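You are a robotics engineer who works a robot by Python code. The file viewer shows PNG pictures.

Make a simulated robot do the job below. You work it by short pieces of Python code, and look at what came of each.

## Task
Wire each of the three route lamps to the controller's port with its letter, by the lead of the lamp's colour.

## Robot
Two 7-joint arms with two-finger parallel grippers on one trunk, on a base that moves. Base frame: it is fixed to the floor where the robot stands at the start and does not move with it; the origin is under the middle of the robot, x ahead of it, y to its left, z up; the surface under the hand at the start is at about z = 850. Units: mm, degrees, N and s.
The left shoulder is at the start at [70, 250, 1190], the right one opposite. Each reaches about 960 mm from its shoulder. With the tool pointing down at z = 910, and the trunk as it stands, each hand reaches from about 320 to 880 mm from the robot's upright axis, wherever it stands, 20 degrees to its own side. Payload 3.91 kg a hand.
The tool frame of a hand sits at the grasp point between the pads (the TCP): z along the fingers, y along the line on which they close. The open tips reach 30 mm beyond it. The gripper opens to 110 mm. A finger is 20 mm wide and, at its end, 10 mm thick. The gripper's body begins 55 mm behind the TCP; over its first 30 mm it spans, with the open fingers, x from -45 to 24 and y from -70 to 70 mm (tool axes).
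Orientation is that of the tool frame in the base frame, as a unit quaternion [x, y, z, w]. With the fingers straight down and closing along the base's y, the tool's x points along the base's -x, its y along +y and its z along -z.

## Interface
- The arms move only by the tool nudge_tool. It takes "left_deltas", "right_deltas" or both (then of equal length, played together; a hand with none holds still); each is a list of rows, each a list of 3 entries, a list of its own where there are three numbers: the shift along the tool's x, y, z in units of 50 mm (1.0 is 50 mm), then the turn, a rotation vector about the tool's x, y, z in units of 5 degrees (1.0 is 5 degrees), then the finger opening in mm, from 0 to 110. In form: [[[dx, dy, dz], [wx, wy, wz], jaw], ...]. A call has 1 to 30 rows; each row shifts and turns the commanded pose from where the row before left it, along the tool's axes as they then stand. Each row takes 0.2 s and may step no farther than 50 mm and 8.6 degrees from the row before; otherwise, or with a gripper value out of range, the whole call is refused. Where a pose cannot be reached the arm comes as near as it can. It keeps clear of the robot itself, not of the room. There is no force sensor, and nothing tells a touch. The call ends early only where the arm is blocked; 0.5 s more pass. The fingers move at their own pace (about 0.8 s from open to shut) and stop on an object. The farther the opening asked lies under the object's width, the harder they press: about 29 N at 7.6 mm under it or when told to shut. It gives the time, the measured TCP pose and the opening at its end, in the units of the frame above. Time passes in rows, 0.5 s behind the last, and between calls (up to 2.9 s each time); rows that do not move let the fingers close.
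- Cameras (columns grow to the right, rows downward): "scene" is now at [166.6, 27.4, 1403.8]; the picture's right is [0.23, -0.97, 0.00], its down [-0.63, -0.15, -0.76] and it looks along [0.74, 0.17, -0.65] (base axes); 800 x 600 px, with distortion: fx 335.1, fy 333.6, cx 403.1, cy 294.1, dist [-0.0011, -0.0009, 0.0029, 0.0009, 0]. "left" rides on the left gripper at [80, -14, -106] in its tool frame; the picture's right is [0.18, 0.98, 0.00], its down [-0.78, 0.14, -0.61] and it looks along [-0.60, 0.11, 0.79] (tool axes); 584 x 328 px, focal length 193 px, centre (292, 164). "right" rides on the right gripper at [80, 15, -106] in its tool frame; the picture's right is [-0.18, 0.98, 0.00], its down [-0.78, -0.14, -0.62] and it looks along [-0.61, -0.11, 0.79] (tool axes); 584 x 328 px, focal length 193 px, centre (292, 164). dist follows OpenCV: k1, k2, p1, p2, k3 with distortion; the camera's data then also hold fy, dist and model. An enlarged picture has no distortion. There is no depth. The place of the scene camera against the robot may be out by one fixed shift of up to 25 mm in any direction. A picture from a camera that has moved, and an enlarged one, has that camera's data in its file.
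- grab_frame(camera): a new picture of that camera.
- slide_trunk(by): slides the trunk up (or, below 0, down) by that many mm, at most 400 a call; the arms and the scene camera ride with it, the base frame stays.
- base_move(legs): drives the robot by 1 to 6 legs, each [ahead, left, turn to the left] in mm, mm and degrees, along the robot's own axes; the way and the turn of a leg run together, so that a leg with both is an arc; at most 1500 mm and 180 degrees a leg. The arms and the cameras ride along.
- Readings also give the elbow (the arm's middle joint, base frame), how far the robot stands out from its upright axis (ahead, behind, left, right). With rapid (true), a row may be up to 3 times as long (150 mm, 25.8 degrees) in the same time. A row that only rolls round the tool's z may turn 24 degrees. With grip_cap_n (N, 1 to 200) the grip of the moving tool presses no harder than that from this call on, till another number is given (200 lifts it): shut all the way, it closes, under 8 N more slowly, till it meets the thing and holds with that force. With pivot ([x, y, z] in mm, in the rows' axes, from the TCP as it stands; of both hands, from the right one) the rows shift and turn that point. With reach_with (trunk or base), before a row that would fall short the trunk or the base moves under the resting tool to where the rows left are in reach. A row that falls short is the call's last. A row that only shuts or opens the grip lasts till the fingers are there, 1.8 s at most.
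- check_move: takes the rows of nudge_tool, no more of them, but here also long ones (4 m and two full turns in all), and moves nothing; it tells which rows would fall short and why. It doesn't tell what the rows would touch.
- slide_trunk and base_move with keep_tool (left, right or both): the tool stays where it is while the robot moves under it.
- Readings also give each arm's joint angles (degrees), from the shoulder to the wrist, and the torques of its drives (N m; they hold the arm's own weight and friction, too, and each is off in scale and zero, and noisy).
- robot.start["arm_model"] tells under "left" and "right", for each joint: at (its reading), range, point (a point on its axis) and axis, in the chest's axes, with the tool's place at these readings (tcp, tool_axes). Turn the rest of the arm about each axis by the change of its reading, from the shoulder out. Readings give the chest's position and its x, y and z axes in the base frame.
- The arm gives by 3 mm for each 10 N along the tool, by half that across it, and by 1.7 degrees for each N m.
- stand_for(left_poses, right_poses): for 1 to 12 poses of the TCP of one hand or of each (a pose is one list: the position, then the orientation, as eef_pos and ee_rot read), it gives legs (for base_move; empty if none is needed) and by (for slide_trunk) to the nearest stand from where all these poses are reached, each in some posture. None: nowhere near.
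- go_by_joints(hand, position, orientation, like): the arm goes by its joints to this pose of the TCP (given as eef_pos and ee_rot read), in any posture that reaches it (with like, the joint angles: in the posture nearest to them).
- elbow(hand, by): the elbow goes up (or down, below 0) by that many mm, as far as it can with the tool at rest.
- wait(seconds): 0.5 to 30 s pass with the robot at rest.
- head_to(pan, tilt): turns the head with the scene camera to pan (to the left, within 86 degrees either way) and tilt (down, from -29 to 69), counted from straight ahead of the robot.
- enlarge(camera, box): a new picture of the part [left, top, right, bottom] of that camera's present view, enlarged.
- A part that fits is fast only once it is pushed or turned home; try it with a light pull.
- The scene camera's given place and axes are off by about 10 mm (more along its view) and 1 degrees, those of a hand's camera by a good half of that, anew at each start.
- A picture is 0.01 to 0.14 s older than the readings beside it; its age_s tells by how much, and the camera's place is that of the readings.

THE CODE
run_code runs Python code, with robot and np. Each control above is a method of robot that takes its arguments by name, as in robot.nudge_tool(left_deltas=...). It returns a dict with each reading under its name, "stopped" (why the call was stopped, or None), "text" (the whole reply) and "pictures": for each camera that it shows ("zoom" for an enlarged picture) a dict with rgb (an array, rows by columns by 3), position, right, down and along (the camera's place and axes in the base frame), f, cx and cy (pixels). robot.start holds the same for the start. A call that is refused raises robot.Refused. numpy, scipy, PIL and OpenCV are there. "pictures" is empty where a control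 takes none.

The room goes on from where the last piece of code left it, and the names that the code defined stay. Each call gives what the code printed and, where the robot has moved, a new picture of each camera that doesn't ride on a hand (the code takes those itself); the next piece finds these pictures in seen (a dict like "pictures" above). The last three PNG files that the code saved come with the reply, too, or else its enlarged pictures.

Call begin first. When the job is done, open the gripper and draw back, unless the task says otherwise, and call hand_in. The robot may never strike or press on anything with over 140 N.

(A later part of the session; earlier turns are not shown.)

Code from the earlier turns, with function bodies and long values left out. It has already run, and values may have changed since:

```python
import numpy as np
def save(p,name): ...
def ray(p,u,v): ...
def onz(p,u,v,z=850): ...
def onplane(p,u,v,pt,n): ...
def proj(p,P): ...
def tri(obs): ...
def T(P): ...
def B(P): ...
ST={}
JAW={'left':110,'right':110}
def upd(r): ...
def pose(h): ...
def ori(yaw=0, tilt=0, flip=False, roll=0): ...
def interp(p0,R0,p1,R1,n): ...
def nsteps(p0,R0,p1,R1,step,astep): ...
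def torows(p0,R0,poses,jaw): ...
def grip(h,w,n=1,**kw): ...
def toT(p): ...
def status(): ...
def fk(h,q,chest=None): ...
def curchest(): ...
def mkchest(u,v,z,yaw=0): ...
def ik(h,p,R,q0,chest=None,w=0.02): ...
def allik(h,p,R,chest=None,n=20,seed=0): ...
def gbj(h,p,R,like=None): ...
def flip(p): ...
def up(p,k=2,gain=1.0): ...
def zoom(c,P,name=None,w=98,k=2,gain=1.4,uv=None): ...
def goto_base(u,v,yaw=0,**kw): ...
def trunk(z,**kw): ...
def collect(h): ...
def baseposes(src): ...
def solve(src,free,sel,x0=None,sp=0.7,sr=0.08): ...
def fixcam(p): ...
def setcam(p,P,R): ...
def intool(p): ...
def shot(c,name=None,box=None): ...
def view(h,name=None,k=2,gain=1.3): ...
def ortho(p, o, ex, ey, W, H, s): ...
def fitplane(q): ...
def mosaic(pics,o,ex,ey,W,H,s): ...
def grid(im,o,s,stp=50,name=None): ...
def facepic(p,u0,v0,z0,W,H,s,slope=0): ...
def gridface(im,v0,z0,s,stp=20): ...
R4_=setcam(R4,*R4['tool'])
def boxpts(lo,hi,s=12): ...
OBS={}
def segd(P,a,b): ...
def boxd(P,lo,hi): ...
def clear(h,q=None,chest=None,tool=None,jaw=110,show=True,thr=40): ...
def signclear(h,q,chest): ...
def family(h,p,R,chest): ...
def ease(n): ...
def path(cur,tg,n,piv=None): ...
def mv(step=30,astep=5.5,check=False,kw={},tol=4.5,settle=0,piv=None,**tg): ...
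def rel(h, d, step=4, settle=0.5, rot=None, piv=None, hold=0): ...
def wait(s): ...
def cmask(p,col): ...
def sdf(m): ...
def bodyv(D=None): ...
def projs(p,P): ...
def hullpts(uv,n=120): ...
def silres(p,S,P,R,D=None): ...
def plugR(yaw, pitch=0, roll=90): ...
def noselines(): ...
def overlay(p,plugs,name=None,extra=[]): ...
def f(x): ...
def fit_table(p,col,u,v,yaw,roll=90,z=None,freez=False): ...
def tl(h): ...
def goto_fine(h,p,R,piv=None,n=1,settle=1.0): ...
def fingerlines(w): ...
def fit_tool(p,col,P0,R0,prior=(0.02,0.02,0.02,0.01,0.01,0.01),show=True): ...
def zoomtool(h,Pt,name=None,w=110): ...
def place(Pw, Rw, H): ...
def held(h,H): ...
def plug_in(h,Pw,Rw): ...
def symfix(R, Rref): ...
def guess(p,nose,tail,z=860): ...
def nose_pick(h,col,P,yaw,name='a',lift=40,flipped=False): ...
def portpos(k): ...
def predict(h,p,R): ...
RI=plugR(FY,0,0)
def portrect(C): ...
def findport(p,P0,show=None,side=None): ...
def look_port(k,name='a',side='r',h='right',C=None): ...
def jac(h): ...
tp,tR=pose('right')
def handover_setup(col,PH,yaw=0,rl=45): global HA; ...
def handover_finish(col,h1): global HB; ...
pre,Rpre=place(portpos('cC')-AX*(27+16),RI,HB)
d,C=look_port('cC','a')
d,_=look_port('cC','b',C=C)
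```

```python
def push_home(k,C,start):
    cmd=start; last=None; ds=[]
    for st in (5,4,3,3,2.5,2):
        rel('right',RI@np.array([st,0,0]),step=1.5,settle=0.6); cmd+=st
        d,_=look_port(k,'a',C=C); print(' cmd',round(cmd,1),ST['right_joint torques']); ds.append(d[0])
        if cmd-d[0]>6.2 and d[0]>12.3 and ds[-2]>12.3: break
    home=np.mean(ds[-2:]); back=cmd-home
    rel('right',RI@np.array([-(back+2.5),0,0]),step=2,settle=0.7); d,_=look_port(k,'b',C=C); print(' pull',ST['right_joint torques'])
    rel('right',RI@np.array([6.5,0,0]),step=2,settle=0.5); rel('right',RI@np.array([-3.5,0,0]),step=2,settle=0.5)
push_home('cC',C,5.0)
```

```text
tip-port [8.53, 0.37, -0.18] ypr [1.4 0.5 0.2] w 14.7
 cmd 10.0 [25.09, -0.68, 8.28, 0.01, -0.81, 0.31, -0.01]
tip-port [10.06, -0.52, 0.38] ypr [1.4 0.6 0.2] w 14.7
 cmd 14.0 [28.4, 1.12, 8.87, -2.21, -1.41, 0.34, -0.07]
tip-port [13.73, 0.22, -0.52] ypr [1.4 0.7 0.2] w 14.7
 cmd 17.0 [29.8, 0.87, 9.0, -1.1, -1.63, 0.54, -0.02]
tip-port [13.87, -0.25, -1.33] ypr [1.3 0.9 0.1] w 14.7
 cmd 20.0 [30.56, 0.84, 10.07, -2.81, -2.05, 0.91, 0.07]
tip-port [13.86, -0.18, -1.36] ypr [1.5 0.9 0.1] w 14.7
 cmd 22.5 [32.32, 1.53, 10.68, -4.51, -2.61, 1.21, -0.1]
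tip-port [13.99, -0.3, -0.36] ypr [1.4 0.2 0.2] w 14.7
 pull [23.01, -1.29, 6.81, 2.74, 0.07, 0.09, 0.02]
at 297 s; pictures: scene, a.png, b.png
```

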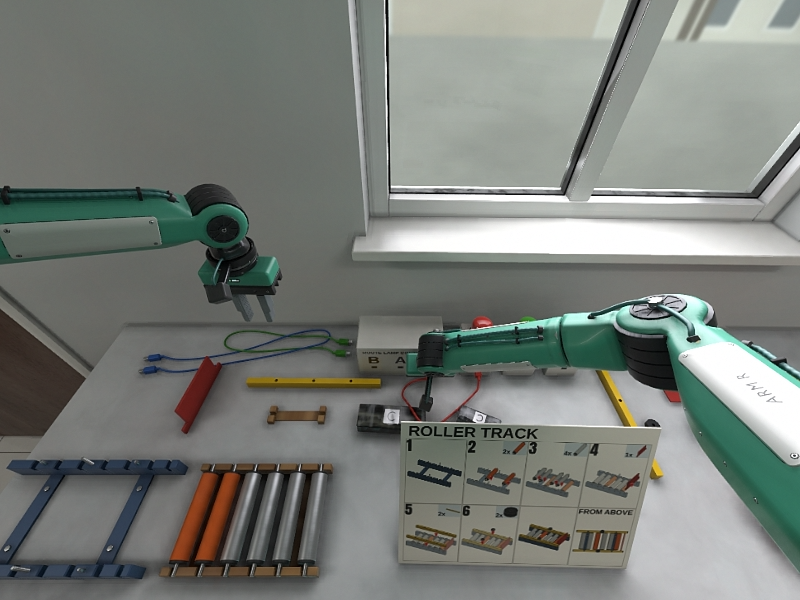

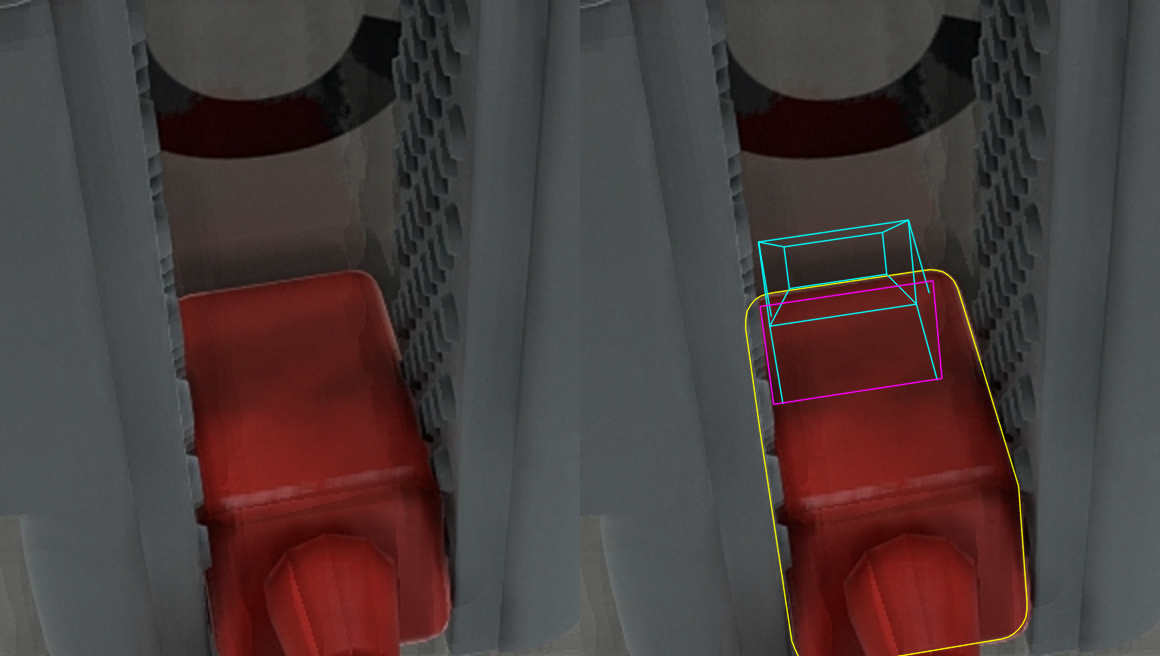

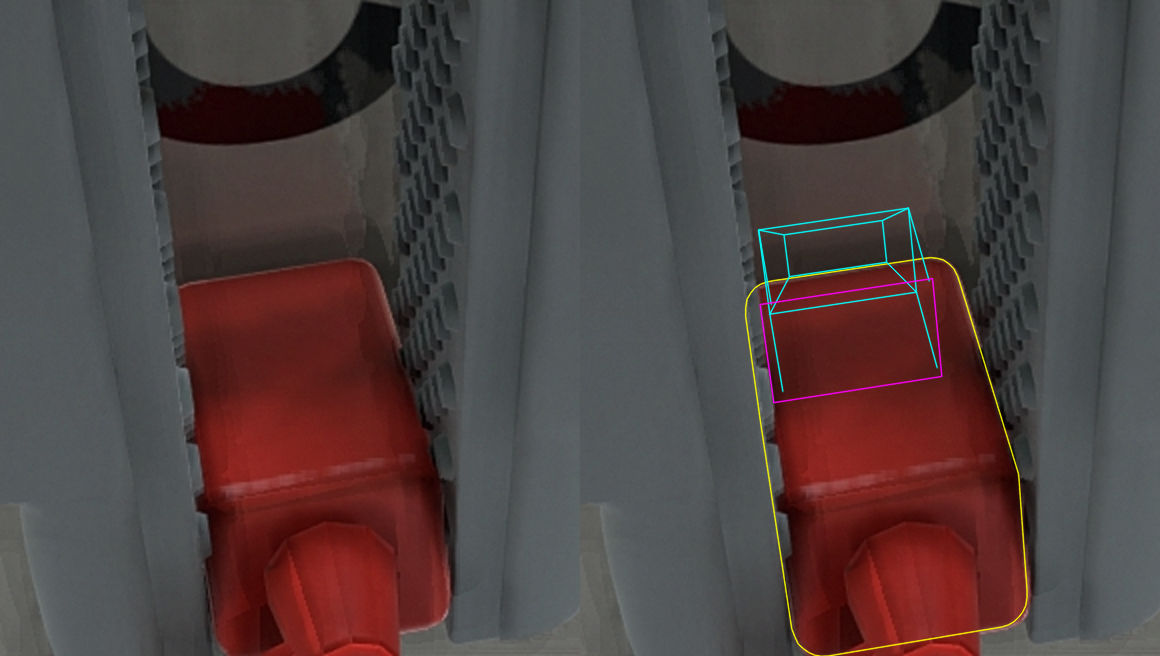

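```python
def release_up():
    grip('right',36,2)
    tp,tR=pose('right'); rel('right',-tR[:,2]*20+[0,0,10],step=6,settle=0.3)
    rel('right',[-10,0,45],step=10,settle=1); clear('right',jaw=36)
release_up(); view('right','a')
tp,_=pose('right'); mv(right=([tp[0],tp[1],1200],None),step=25)
mv(right=([740,-700,1280],ori(0,5)),step=25)
JAW['left']=110
mv(left=([850,-130,1080],ori(0,0)),step=25,settle=1); status()
T1=view('left','b'); T1z=zoom('left',[940,-130,855],'c',w=260)
```

```text
Traceback (most recent call last):
  File "code68", line 6, in <module>
    release_up(); view('right','a')
    ~~~~~~~~~~^^
  File "code68", line 4, in release_up
    tp,tR=pose('right'); rel('right',-tR[:,2]*20+[0,0,10],step=6,settle=0.3)
                         ~~~^^^^^^^^^^^^^^^^^^^^^^^^^^^^^^^^^^^^^^^^^^^^^^^^
  File "code39", line 40, in rel
    if settle: upd(robot.wait(seconds=settle))
                   ~~~~~~~~~~^^^^^^^^^^^^^^^^
Refused: 0.3 is not a number from 0.5 to 30
at 300 s; pictures: scene
```

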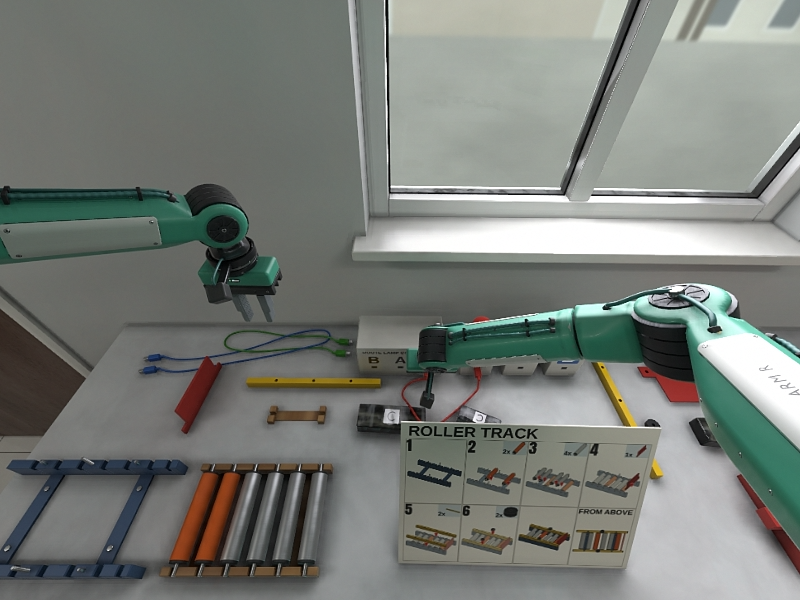

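```python
def release_up():
    grip('right',36,2)
    tp,tR=pose('right'); rel('right',-tR[:,2]*20+[0,0,10],step=6,settle=0)
    rel('right',[-10,0,45],step=10,settle=1); clear('right',jaw=36)
rel('right',[-10,0,45],step=10,settle=1); view('right','a')
tp,_=pose('right'); mv(right=([tp[0],tp[1],1200],None),step=25)
mv(right=([740,-700,1280],ori(0,5)),step=25)
JAW['left']=110
mv(left=([900,-110,1100],ori(0,-12)),step=25,settle=1); status(); clear('left')
T1=view('left','b'); T1z=zoom('left',[930,-130,855],'c',w=300)
```

```text
left [ 898.9 -111.  1100.8] z [-0.21, -0.0, -0.98] x [-0.98, 0.0, 0.21] w 109.9 elbow [ 597.2  -14.7 1414.8] q [83.4, 33.2, -107.7, 53.0, 102.7, -80.8, 18.0]
right [ 739.9 -699.7 1280.1] z [0.09, 0.0, -1.0] x [-1.0, -0.0, -0.09] w 36.0 elbow [  520.3 -1012.8  1518.4] q [103.0, 50.0, -104.8, 112.5, 91.2, -79.9, 61.6]
base [ 186.7 -469.4] 0.2 chest [ 191.5 -467.6 1461.8] t 309.4
left clear {'wall-fore': 26, 'wall-wrist': 28}
at 309 s; pictures: scene, a.png, b.png, c.png
```

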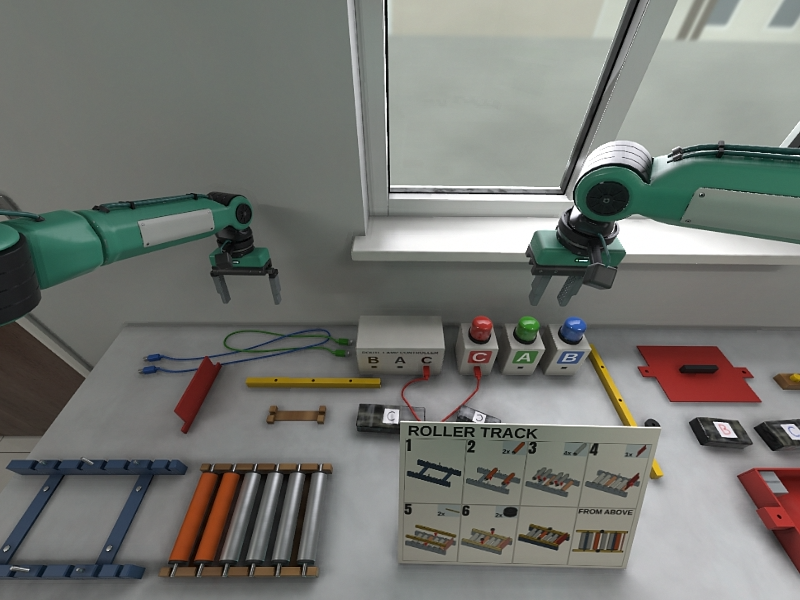

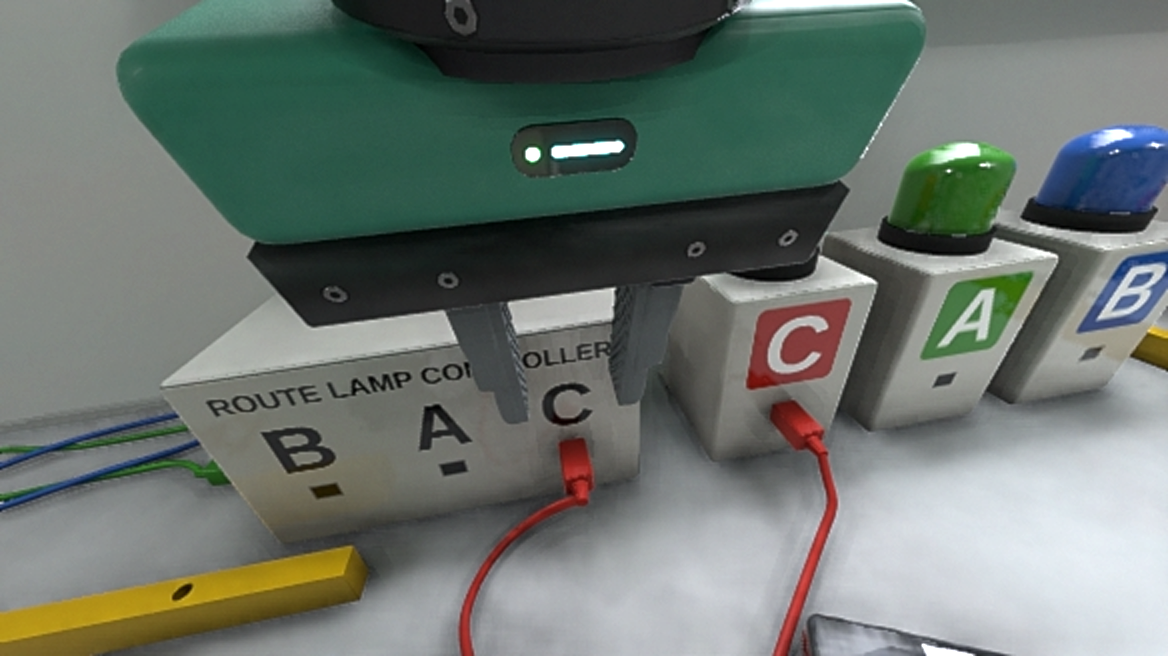

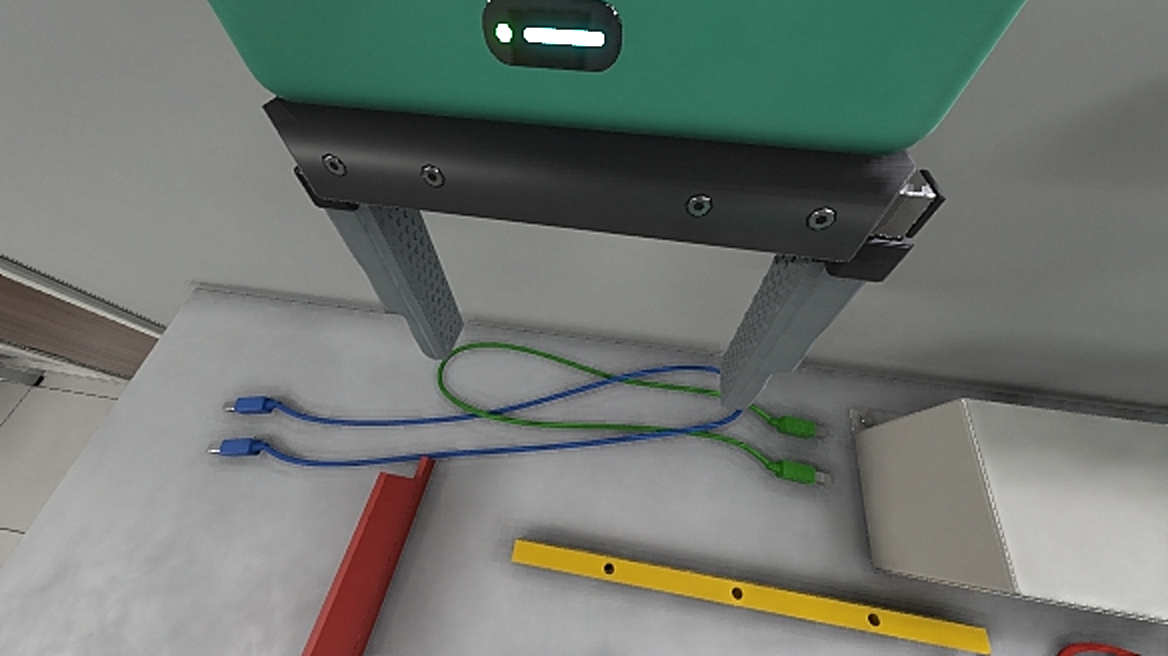

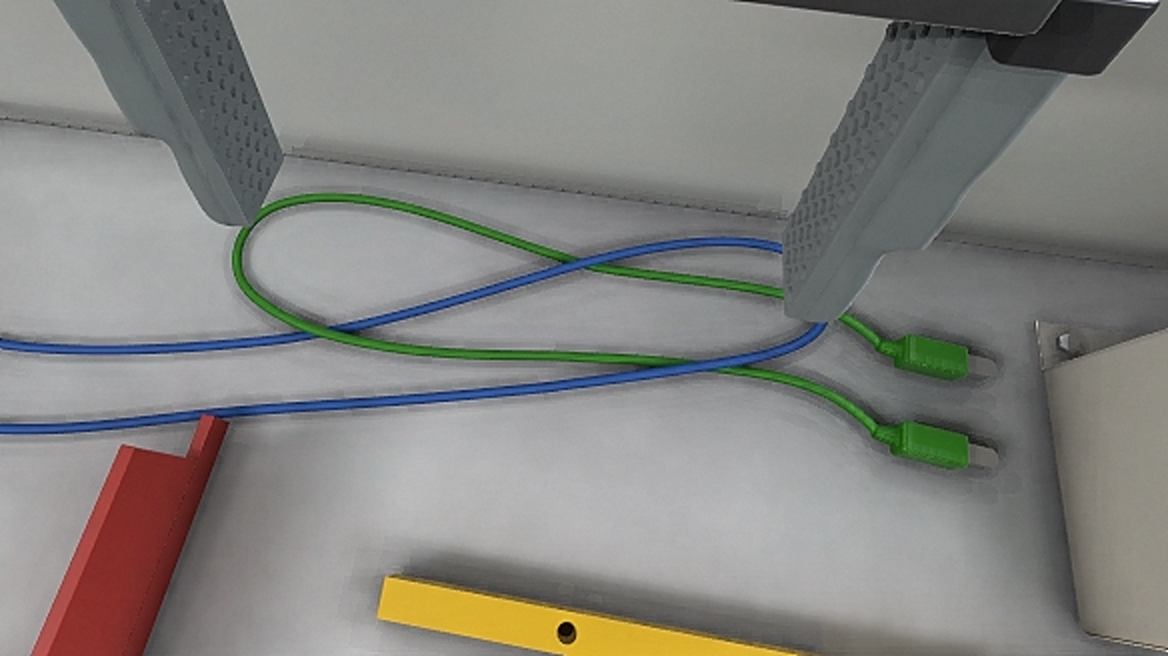

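```python
o=[1040,280,853]
grid(ortho(T1,o,[0,-1,0],[-1,0,0],1400,600,2.0),o,2.0,50,'a')
mv(left=([860,-60,1080],ori(0,-5)),step=25,settle=1)
T2=view('left','b')
grid(ortho(T2,o,[0,-1,0],[-1,0,0],1400,600,2.0),o,2.0,50,'c');
```

```text
at 311 s; pictures: scene, a.png, b.png, c.png
```

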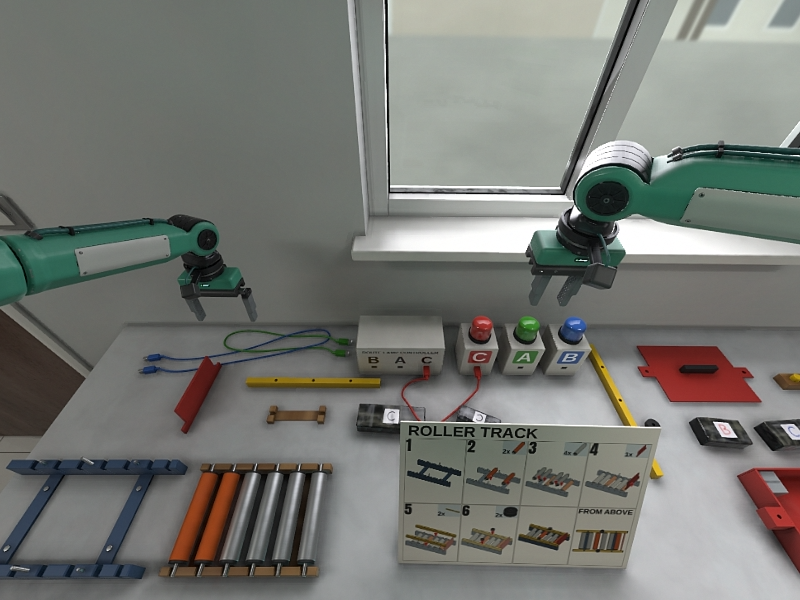

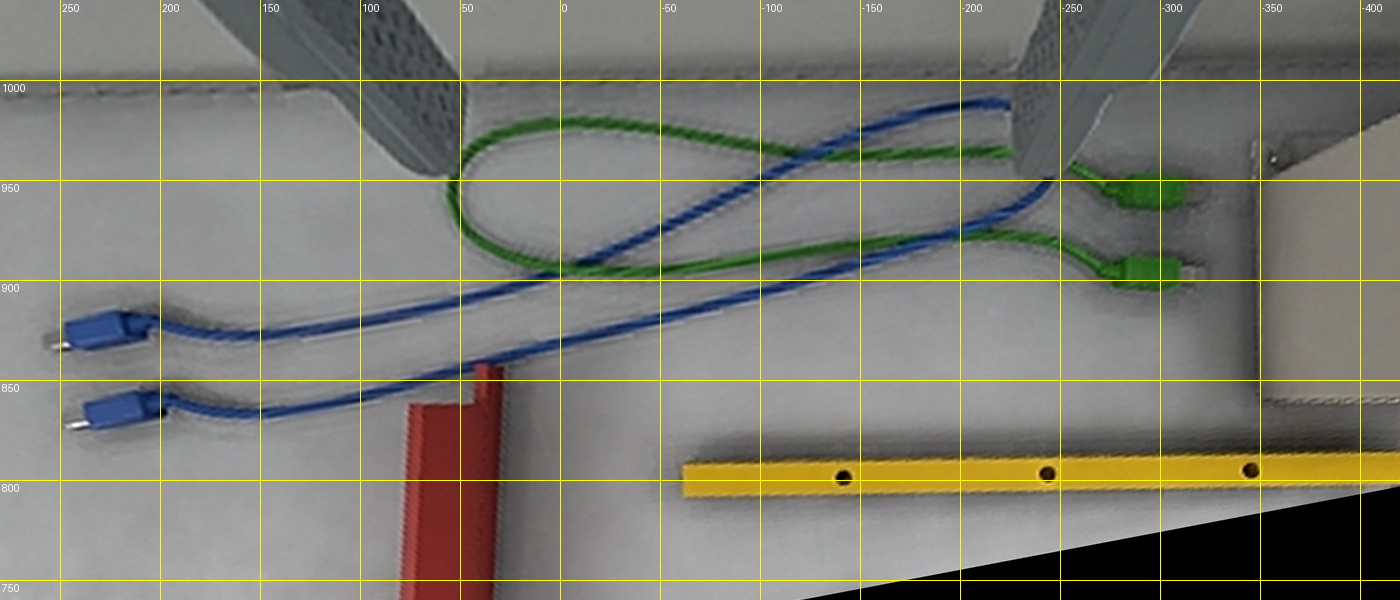

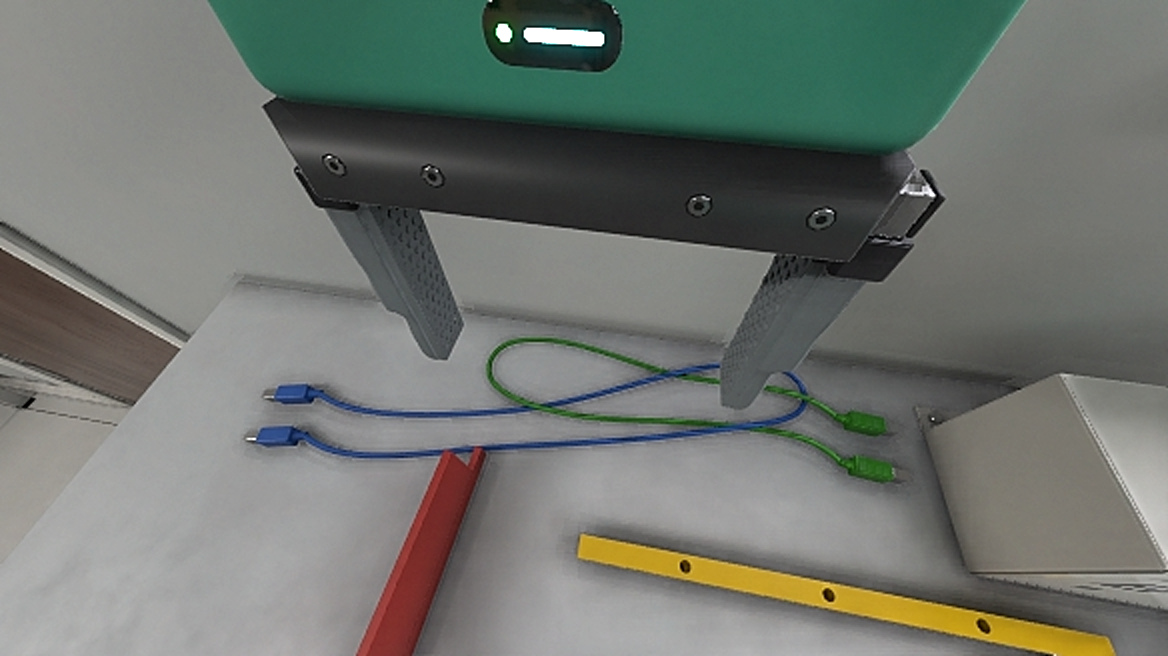

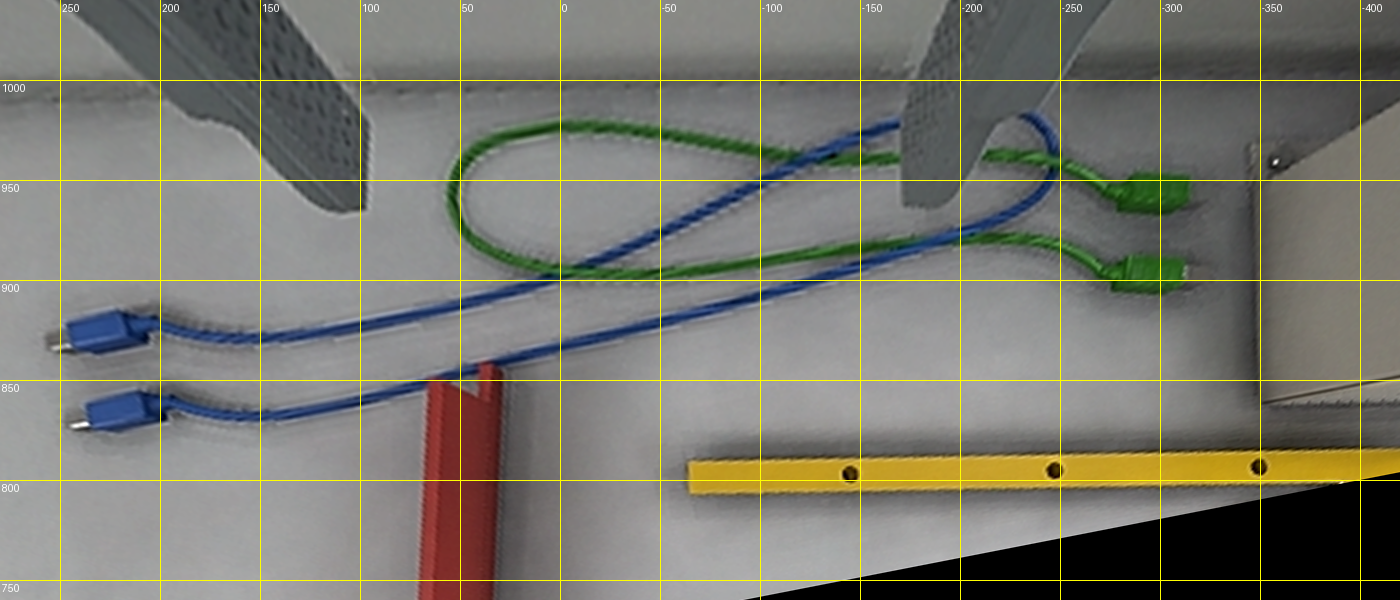

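```python
print('plate top far corner',tri([(T1,382,474),(T2,447,450)]),'lug',tri([(T1,422,456),(T2,474,447)]))
w_=boxpts((0,-1200,853),(1,600,1600),25); w_[:,0]=999-0.023*w_[:,1]; OBS['wall']=w_
OBS['plate']=boxpts((665,26,853),(855,46,935))
mv(left=([780,-180,1200],ori(0,5)),step=30)
goto_base(150,-110); trunk(1370); wait(1)
JAW['right']=24
RG=ori(-90,5,roll=8)
print(predict('right',[935,-290,960],RG),predict('right',[940,-290,885],RG)); status()
```

```text
plate top far corner (array([836.7,  33.7, 925.3]), [0.09, 0.09]) lug (array([857.5,  40.2, 855.8]), [0.5, 0.5])
{'sill-fore': 22, 'sill-wrist': 22, 'wall-wrist': 39, 'wall-body': 10, 'wall-fing': 35} {'ctrl-wrist': 32, 'ctrl-body': 20, 'wall-wrist': 34, 'wall-body': 5, 'wall-cam': 39, 'wall-fing': 31}
left [ 748.5  180.1 1102.3] z [0.09, 0.01, -1.0] x [-1.0, 0.01, -0.09] w 109.9 elbow [ 486.8  445.7 1386.9] q [94.5, 51.5, -107.8, 102.9, 84.9, -72.4, 51.9]
right [ 704.6 -338.4 1183. ] z [0.09, 0.0, -1.0] x [-1.0, 0.0, -0.09] w 36.0 elbow [ 485.5 -651.4 1426.2] q [102.5, 49.9, -105.3, 112.4, 90.6, -79.2, 61.6]
base [ 147.2 -105.2] -0.6 chest [ 156.5 -102.9 1373.1] t 318.4
at 318 s; pictures: scene
```

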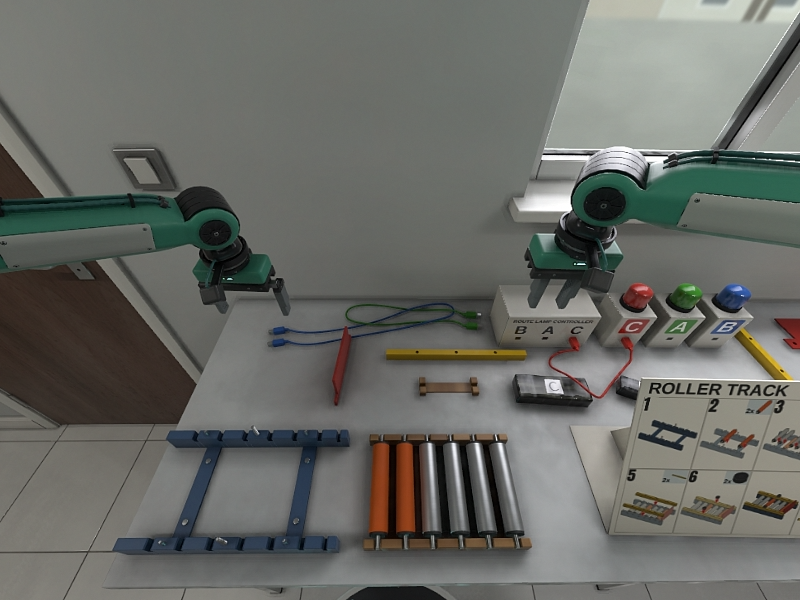

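```python
mv(right=([760,-300,1200],ori(0,35)),left=([800,150,1200],ori(-20,50)),settle=1)
W1=view('right','a'); W1l=view('left','b')
mv(right=([800,-180,1150],ori(-40,40)),left=([800,330,1250],ori(20,60)),settle=1)
W2=view('right','c'); W2l=view('left')
```

```text
at 325 s; pictures: scene, a.png, b.png, c.png
```

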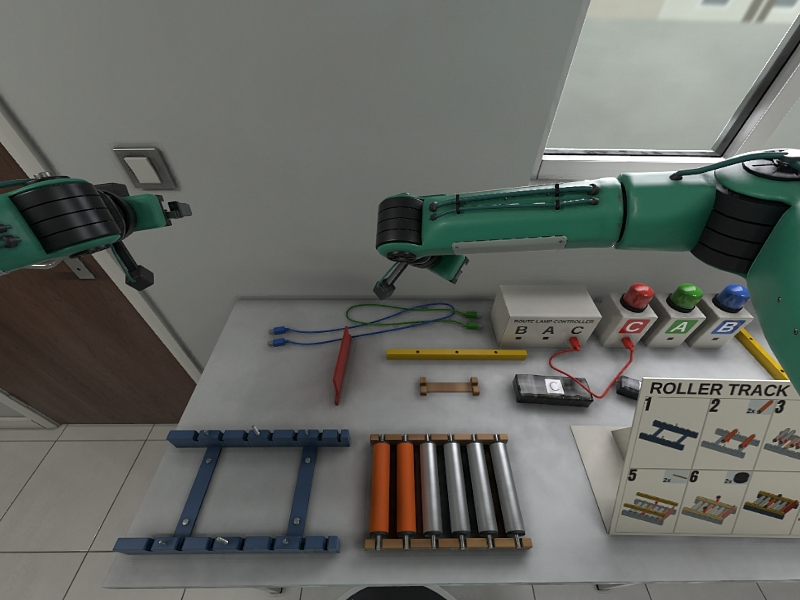

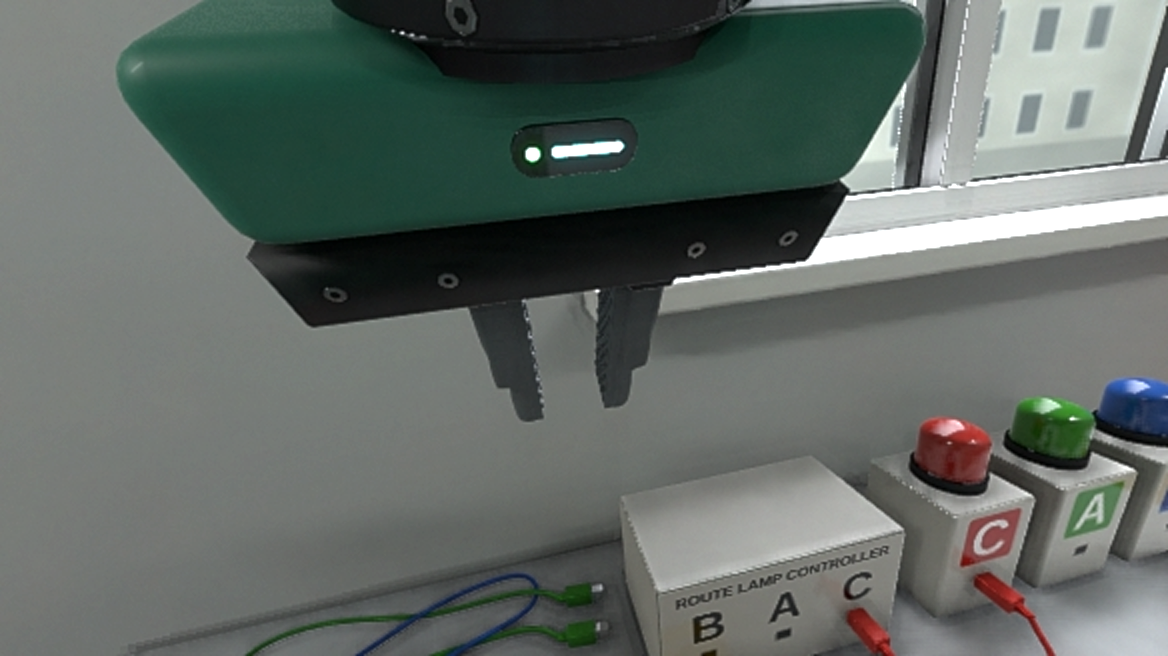

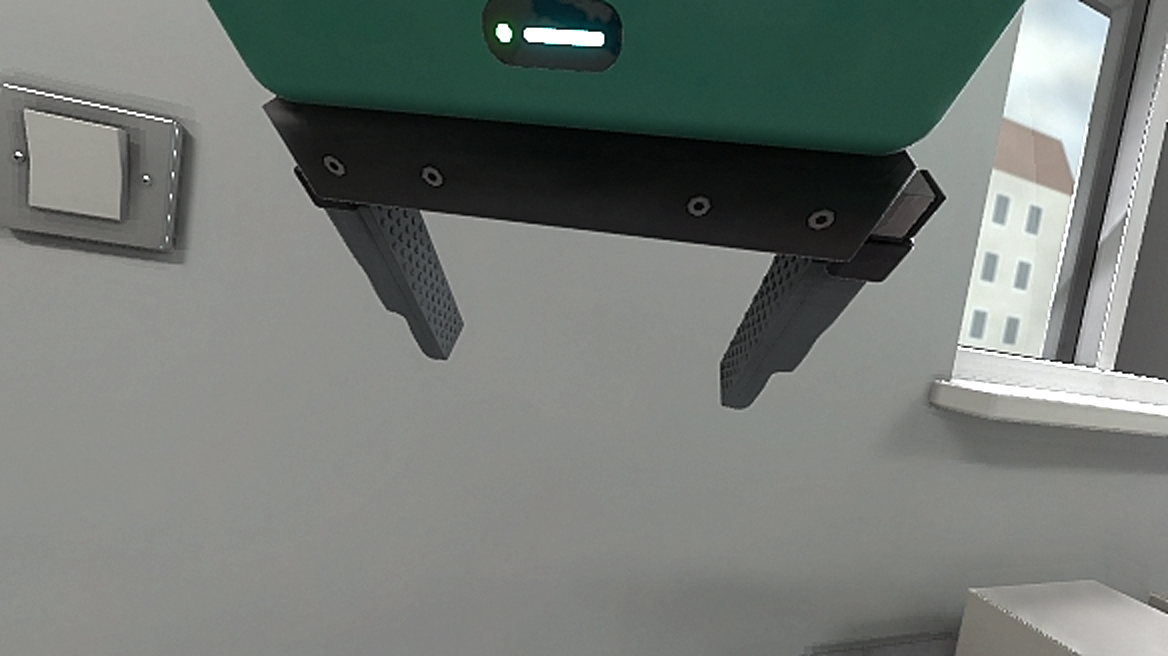

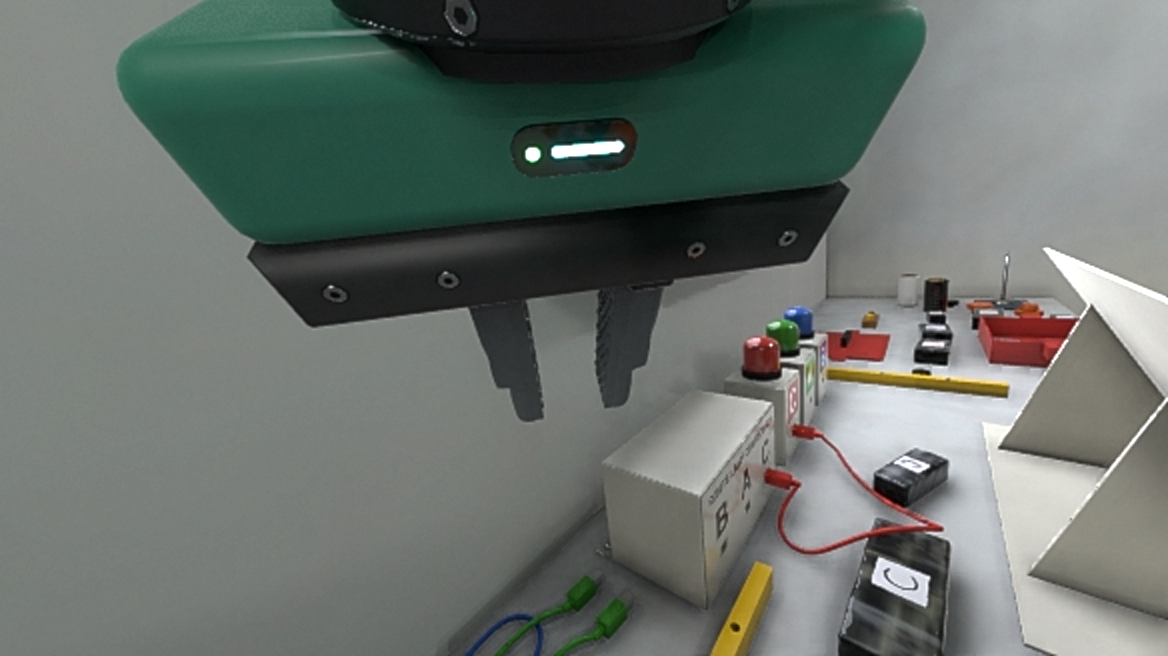

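```python
print('sill front top',tri([(W1l,990,396),(R4_,118,233)]))
print('sill wall top',tri([(W1l,936,381),(R4_,145,195)]))
print('sill front bottom',tri([(W1l,988,419),(R4_,135,252)]))
print('gusset top',onplane(W2,1091,305,[0,-800,0],[0,1,0]),onplane(W2,1000,447,[0,-800,0],[0,1,0]),'sign top',onplane(W2,1044,248,[0,-885,0],[0,1,0]))
save(W2l,'a.png')
```

```text
sill front top (array([ 959.4, -343.8, 1175.1]), [0.98, 0.98])
sill wall top (array([1012.8, -345.5, 1180.1]), [1.35, 1.35])
sill front bottom (array([ 957.1, -341.7, 1152.6]), [2.89, 2.89])
gusset top [ 567.  -800.  1052.4] [ 625.  -800.   854.1] sign top [ 597.3 -885.  1113.4]
at 325 s; pictures: a.png
```

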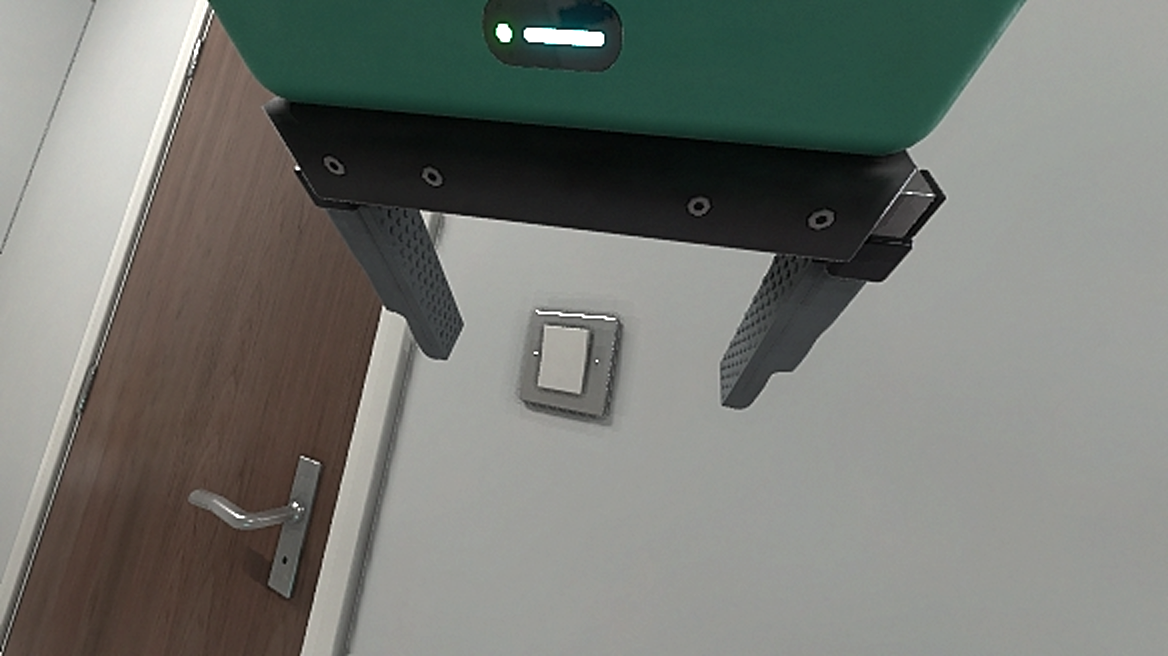

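```python
print('switch',tri([(W1l,146,179),(W2l,597,361)]))
w_[:,0]=1004-0.023*w_[:,1]; OBS['wall']=w_
OBS['sill']=boxpts((955,-1500,1148),(1030,-340,1182),15)
OBS['gusset']=np.concatenate([np.array([[627+(567-627)*t,v,853+200*t] for t in np.linspace(0,1,20)]) for v in(-550,-800)])
mv(left=([780,150,1150],ori(0,5)),right=([830,-230,1050],ori(-70,15)))
print(predict('right',[915,-280,950],RG))
mv(right=([915,-280,950],RG),step=20,settle=1); clear('right',jaw=24); status()
z=zoom('right',[925,-293,858],None,w=130)
Pg,Rg,yg=fit_table(z,'green',943,-295,-90); Pg2,Rg2,yg2=fit_table(z,'green',903,-291,-90); overlay(z,[(Pg,Rg),(Pg2,Rg2)],'a'); view('right','b');
```

```text
switch (array([ 985.6,  406.6, 1244.8]), [0.0, 0.0])
{'ctrl-body': 39, 'wall-body': 33}
right clear {'wall-body': 37}
left [ 781.1  148.4 1148.5] z [0.09, -0.0, -1.0] x [-1.0, -0.0, -0.09] w 109.9 elbow [ 509.   423.2 1379.8] q [92.5, 46.9, -97.7, 98.1, 86.4, -80.4, 52.0]
right [ 913.7 -279.3  949.2] z [0.14, -0.09, -0.99] x [0.01, 1.0, -0.09] w 23.7 elbow [ 585.4 -461.3 1248.8] q [71.4, 17.8, -91.2, 53.1, 70.4, -70.5, 129.7]
base [ 147.2 -105.2] -0.6 chest [ 157.4 -103.1 1369.9] t 330.8
fit [941.59, -291.76, 857.57, -94.06] res 0.05
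fit [901.73, -288.81, 857.78, -94.39] res 0.142
at 331 s; pictures: scene, a.png, b.png
```

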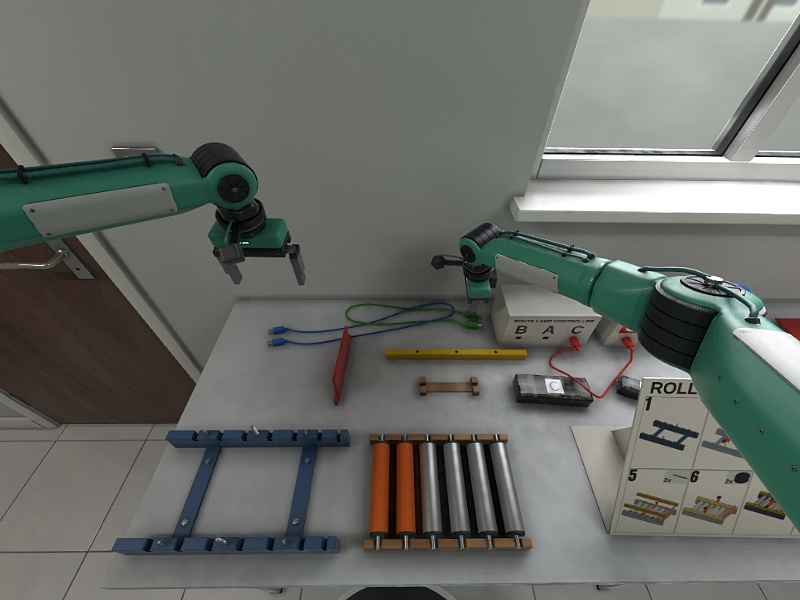

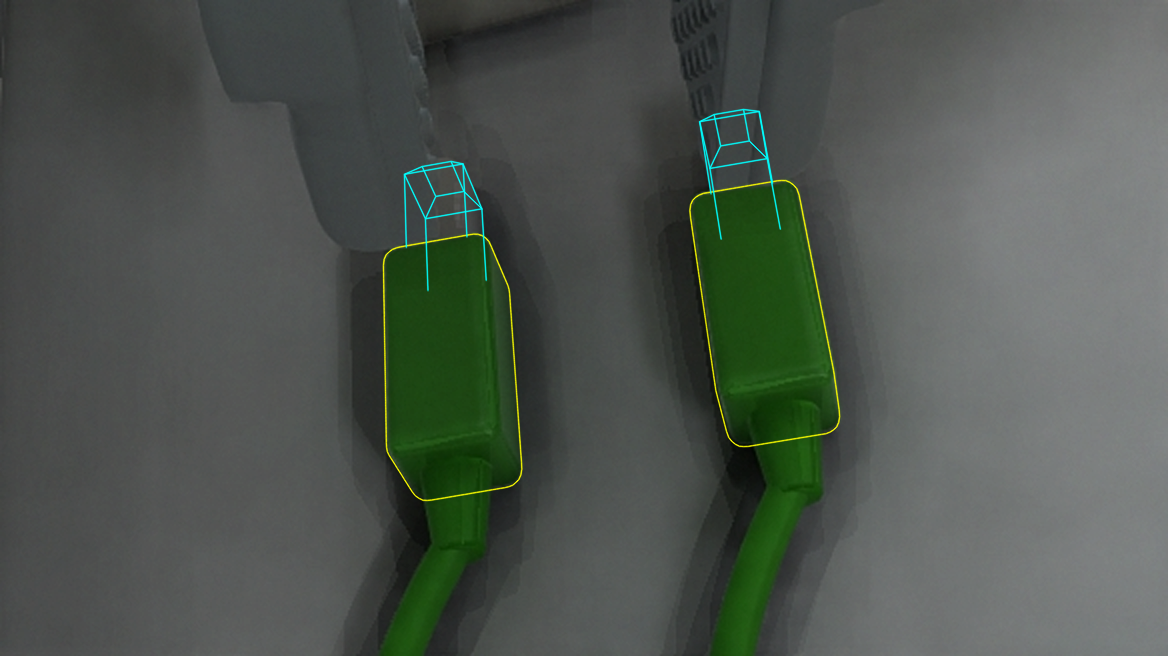

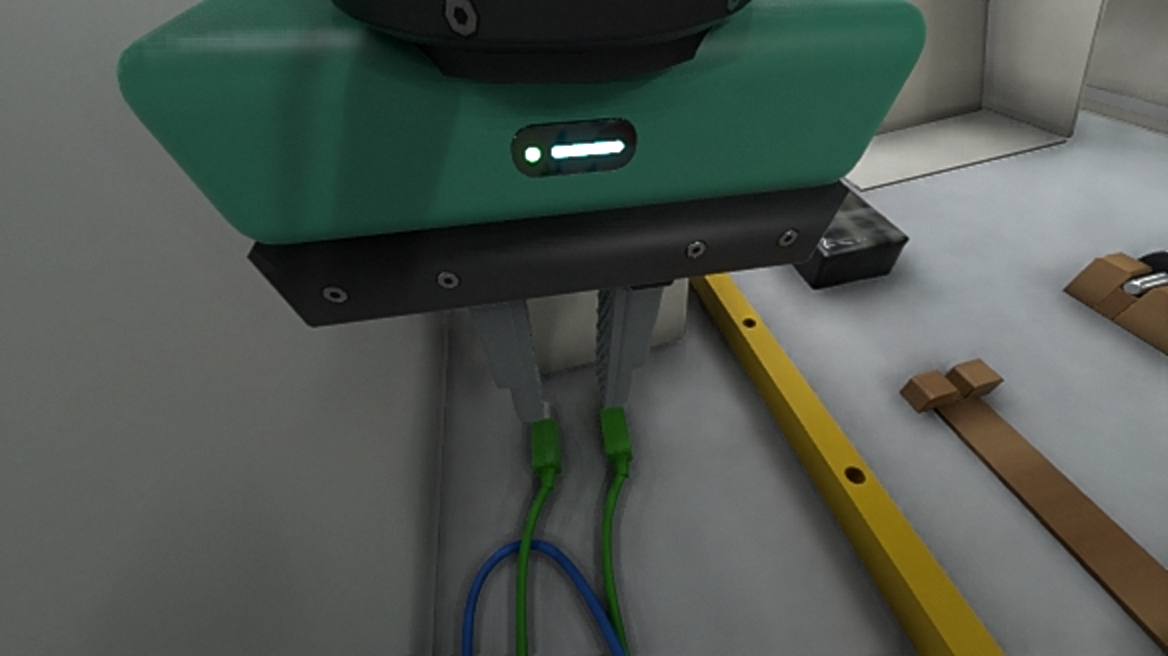

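```python
RG=ori(-93,5,roll=8)
tip=np.array([Pg[0],Pg[1]+1.5,855.0]); tg=tip-RG[:,2]*30
print(predict('right',tg,RG))
mv(right=(tg-RG[:,2]*25,RG),step=10,settle=0.5)
goto_fine('right',tg-RG[:,2]*6,RG); clear('right',jaw=24)
z=zoomtool('right',[0,0,30],'a')
goto_fine('right',tg,RG)
print(grip('right',0,2))
rel('right',[0,4,16],step=4,settle=0.5)
view('right','b');
```

```text
{'ctrl-wrist': 35, 'ctrl-body': 21, 'wall-body': 11}
at [ 936.1 -288.   888.6] err [-0.7 -1.1 -1.9] [-0.12, -0.25, 0.09]
right clear {'ctrl-wrist': 37, 'ctrl-body': 21, 'wall-body': 15}
at [ 937.7 -287.2  885.8] err [0.1 0.2 1.2] [-0.03, 0.35, 0.05]
12.9
at 340 s; pictures: scene, a.png, b.png
```

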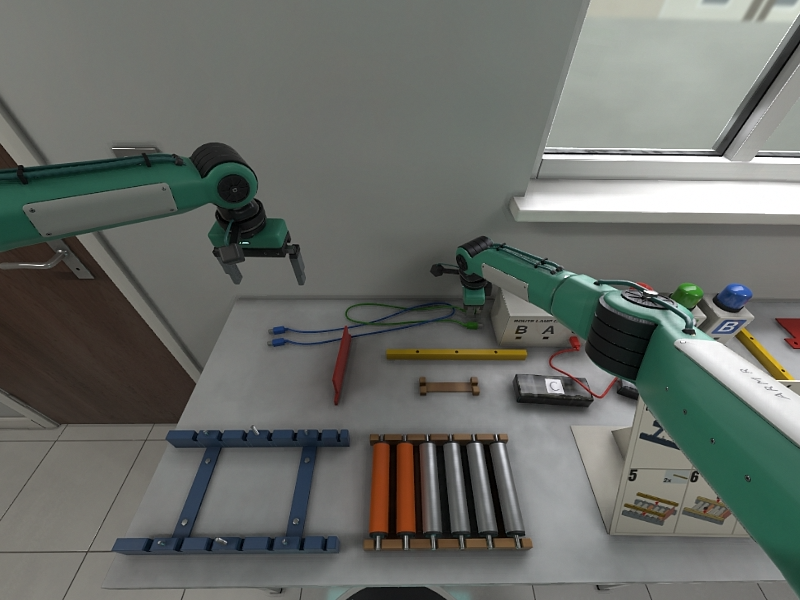

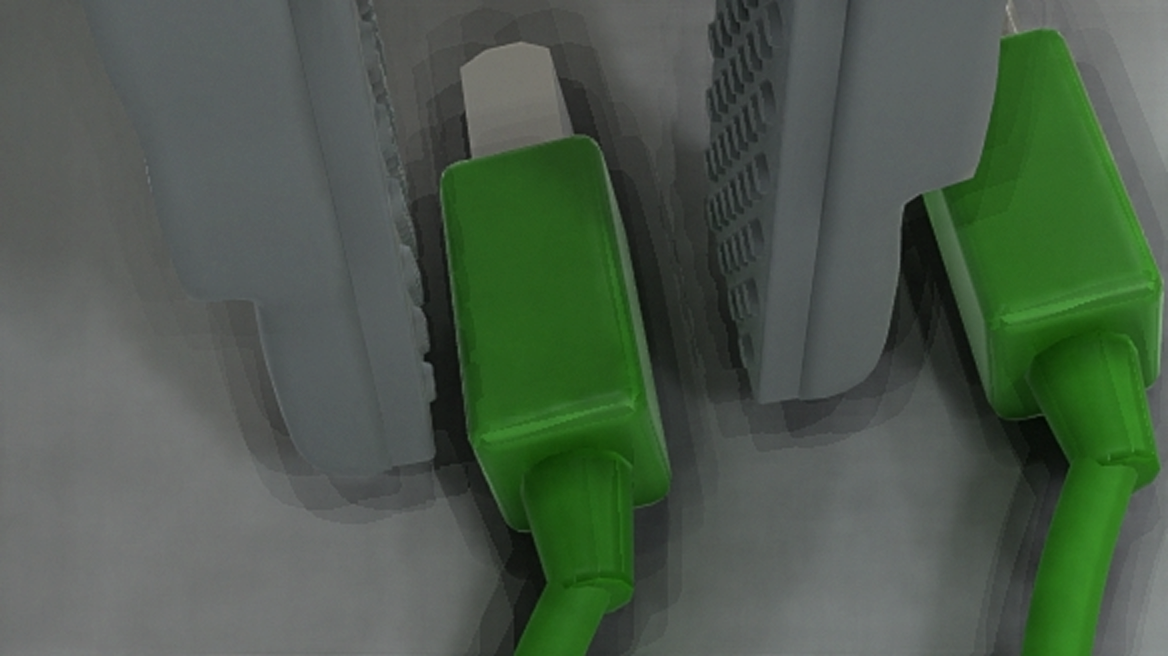

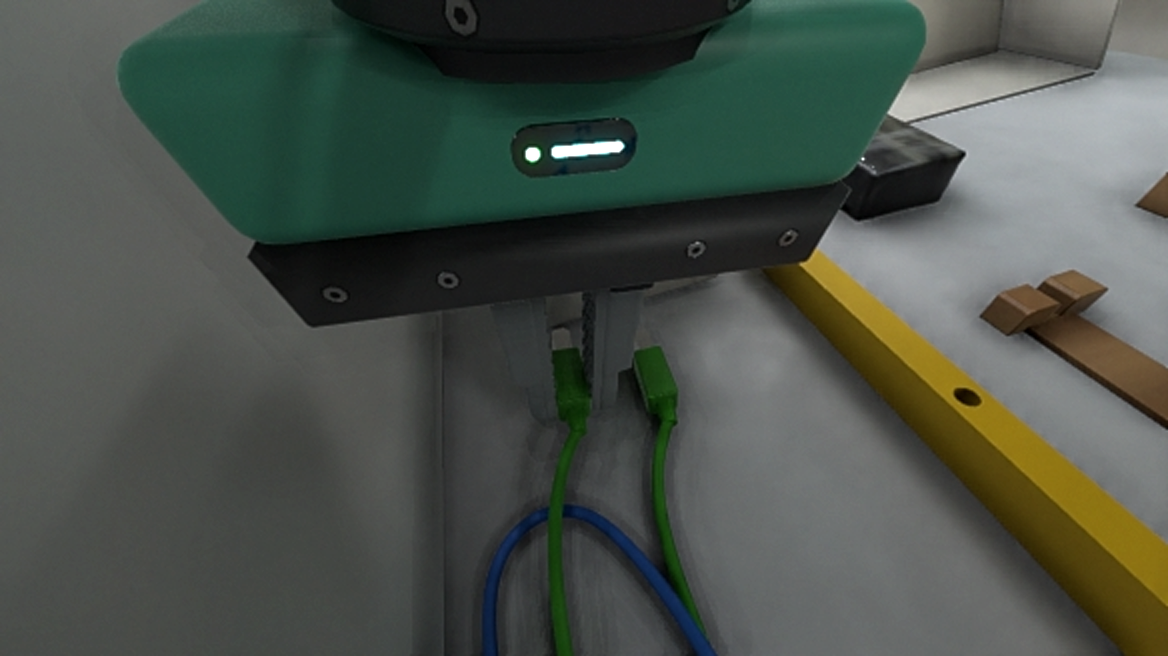

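```python
mv(left=([830,40,1060],ori(-25,5)),step=25)
rel('right',[2,50,0],step=5,settle=0.5); view('left','a')
rel('right',[2,50,0],step=5,settle=0.8); view('left','b'); view('right','c'); status()
```

```text
left [ 831.3   41.2 1060.1] z [0.08, -0.04, -1.0] x [-0.9, 0.42, -0.08] w 109.9 elbow [ 578.3  324.9 1335.9] q [85.0, 29.7, -99.8, 82.3, 84.7, -72.8, 29.2]
right [ 944.  -181.7  898.8] z [0.14, -0.1, -0.99] x [0.06, 0.99, -0.09] w 12.9 elbow [ 582.6 -268.7 1225.2] q [68.0, -9.8, -89.6, 9.8, 73.1, -64.1, 117.4]
base [ 147.2 -105.2] -0.6 chest [ 158.1 -102.8 1370.1] t 349.4
at 349 s; pictures: scene, a.png, b.png, c.png
```

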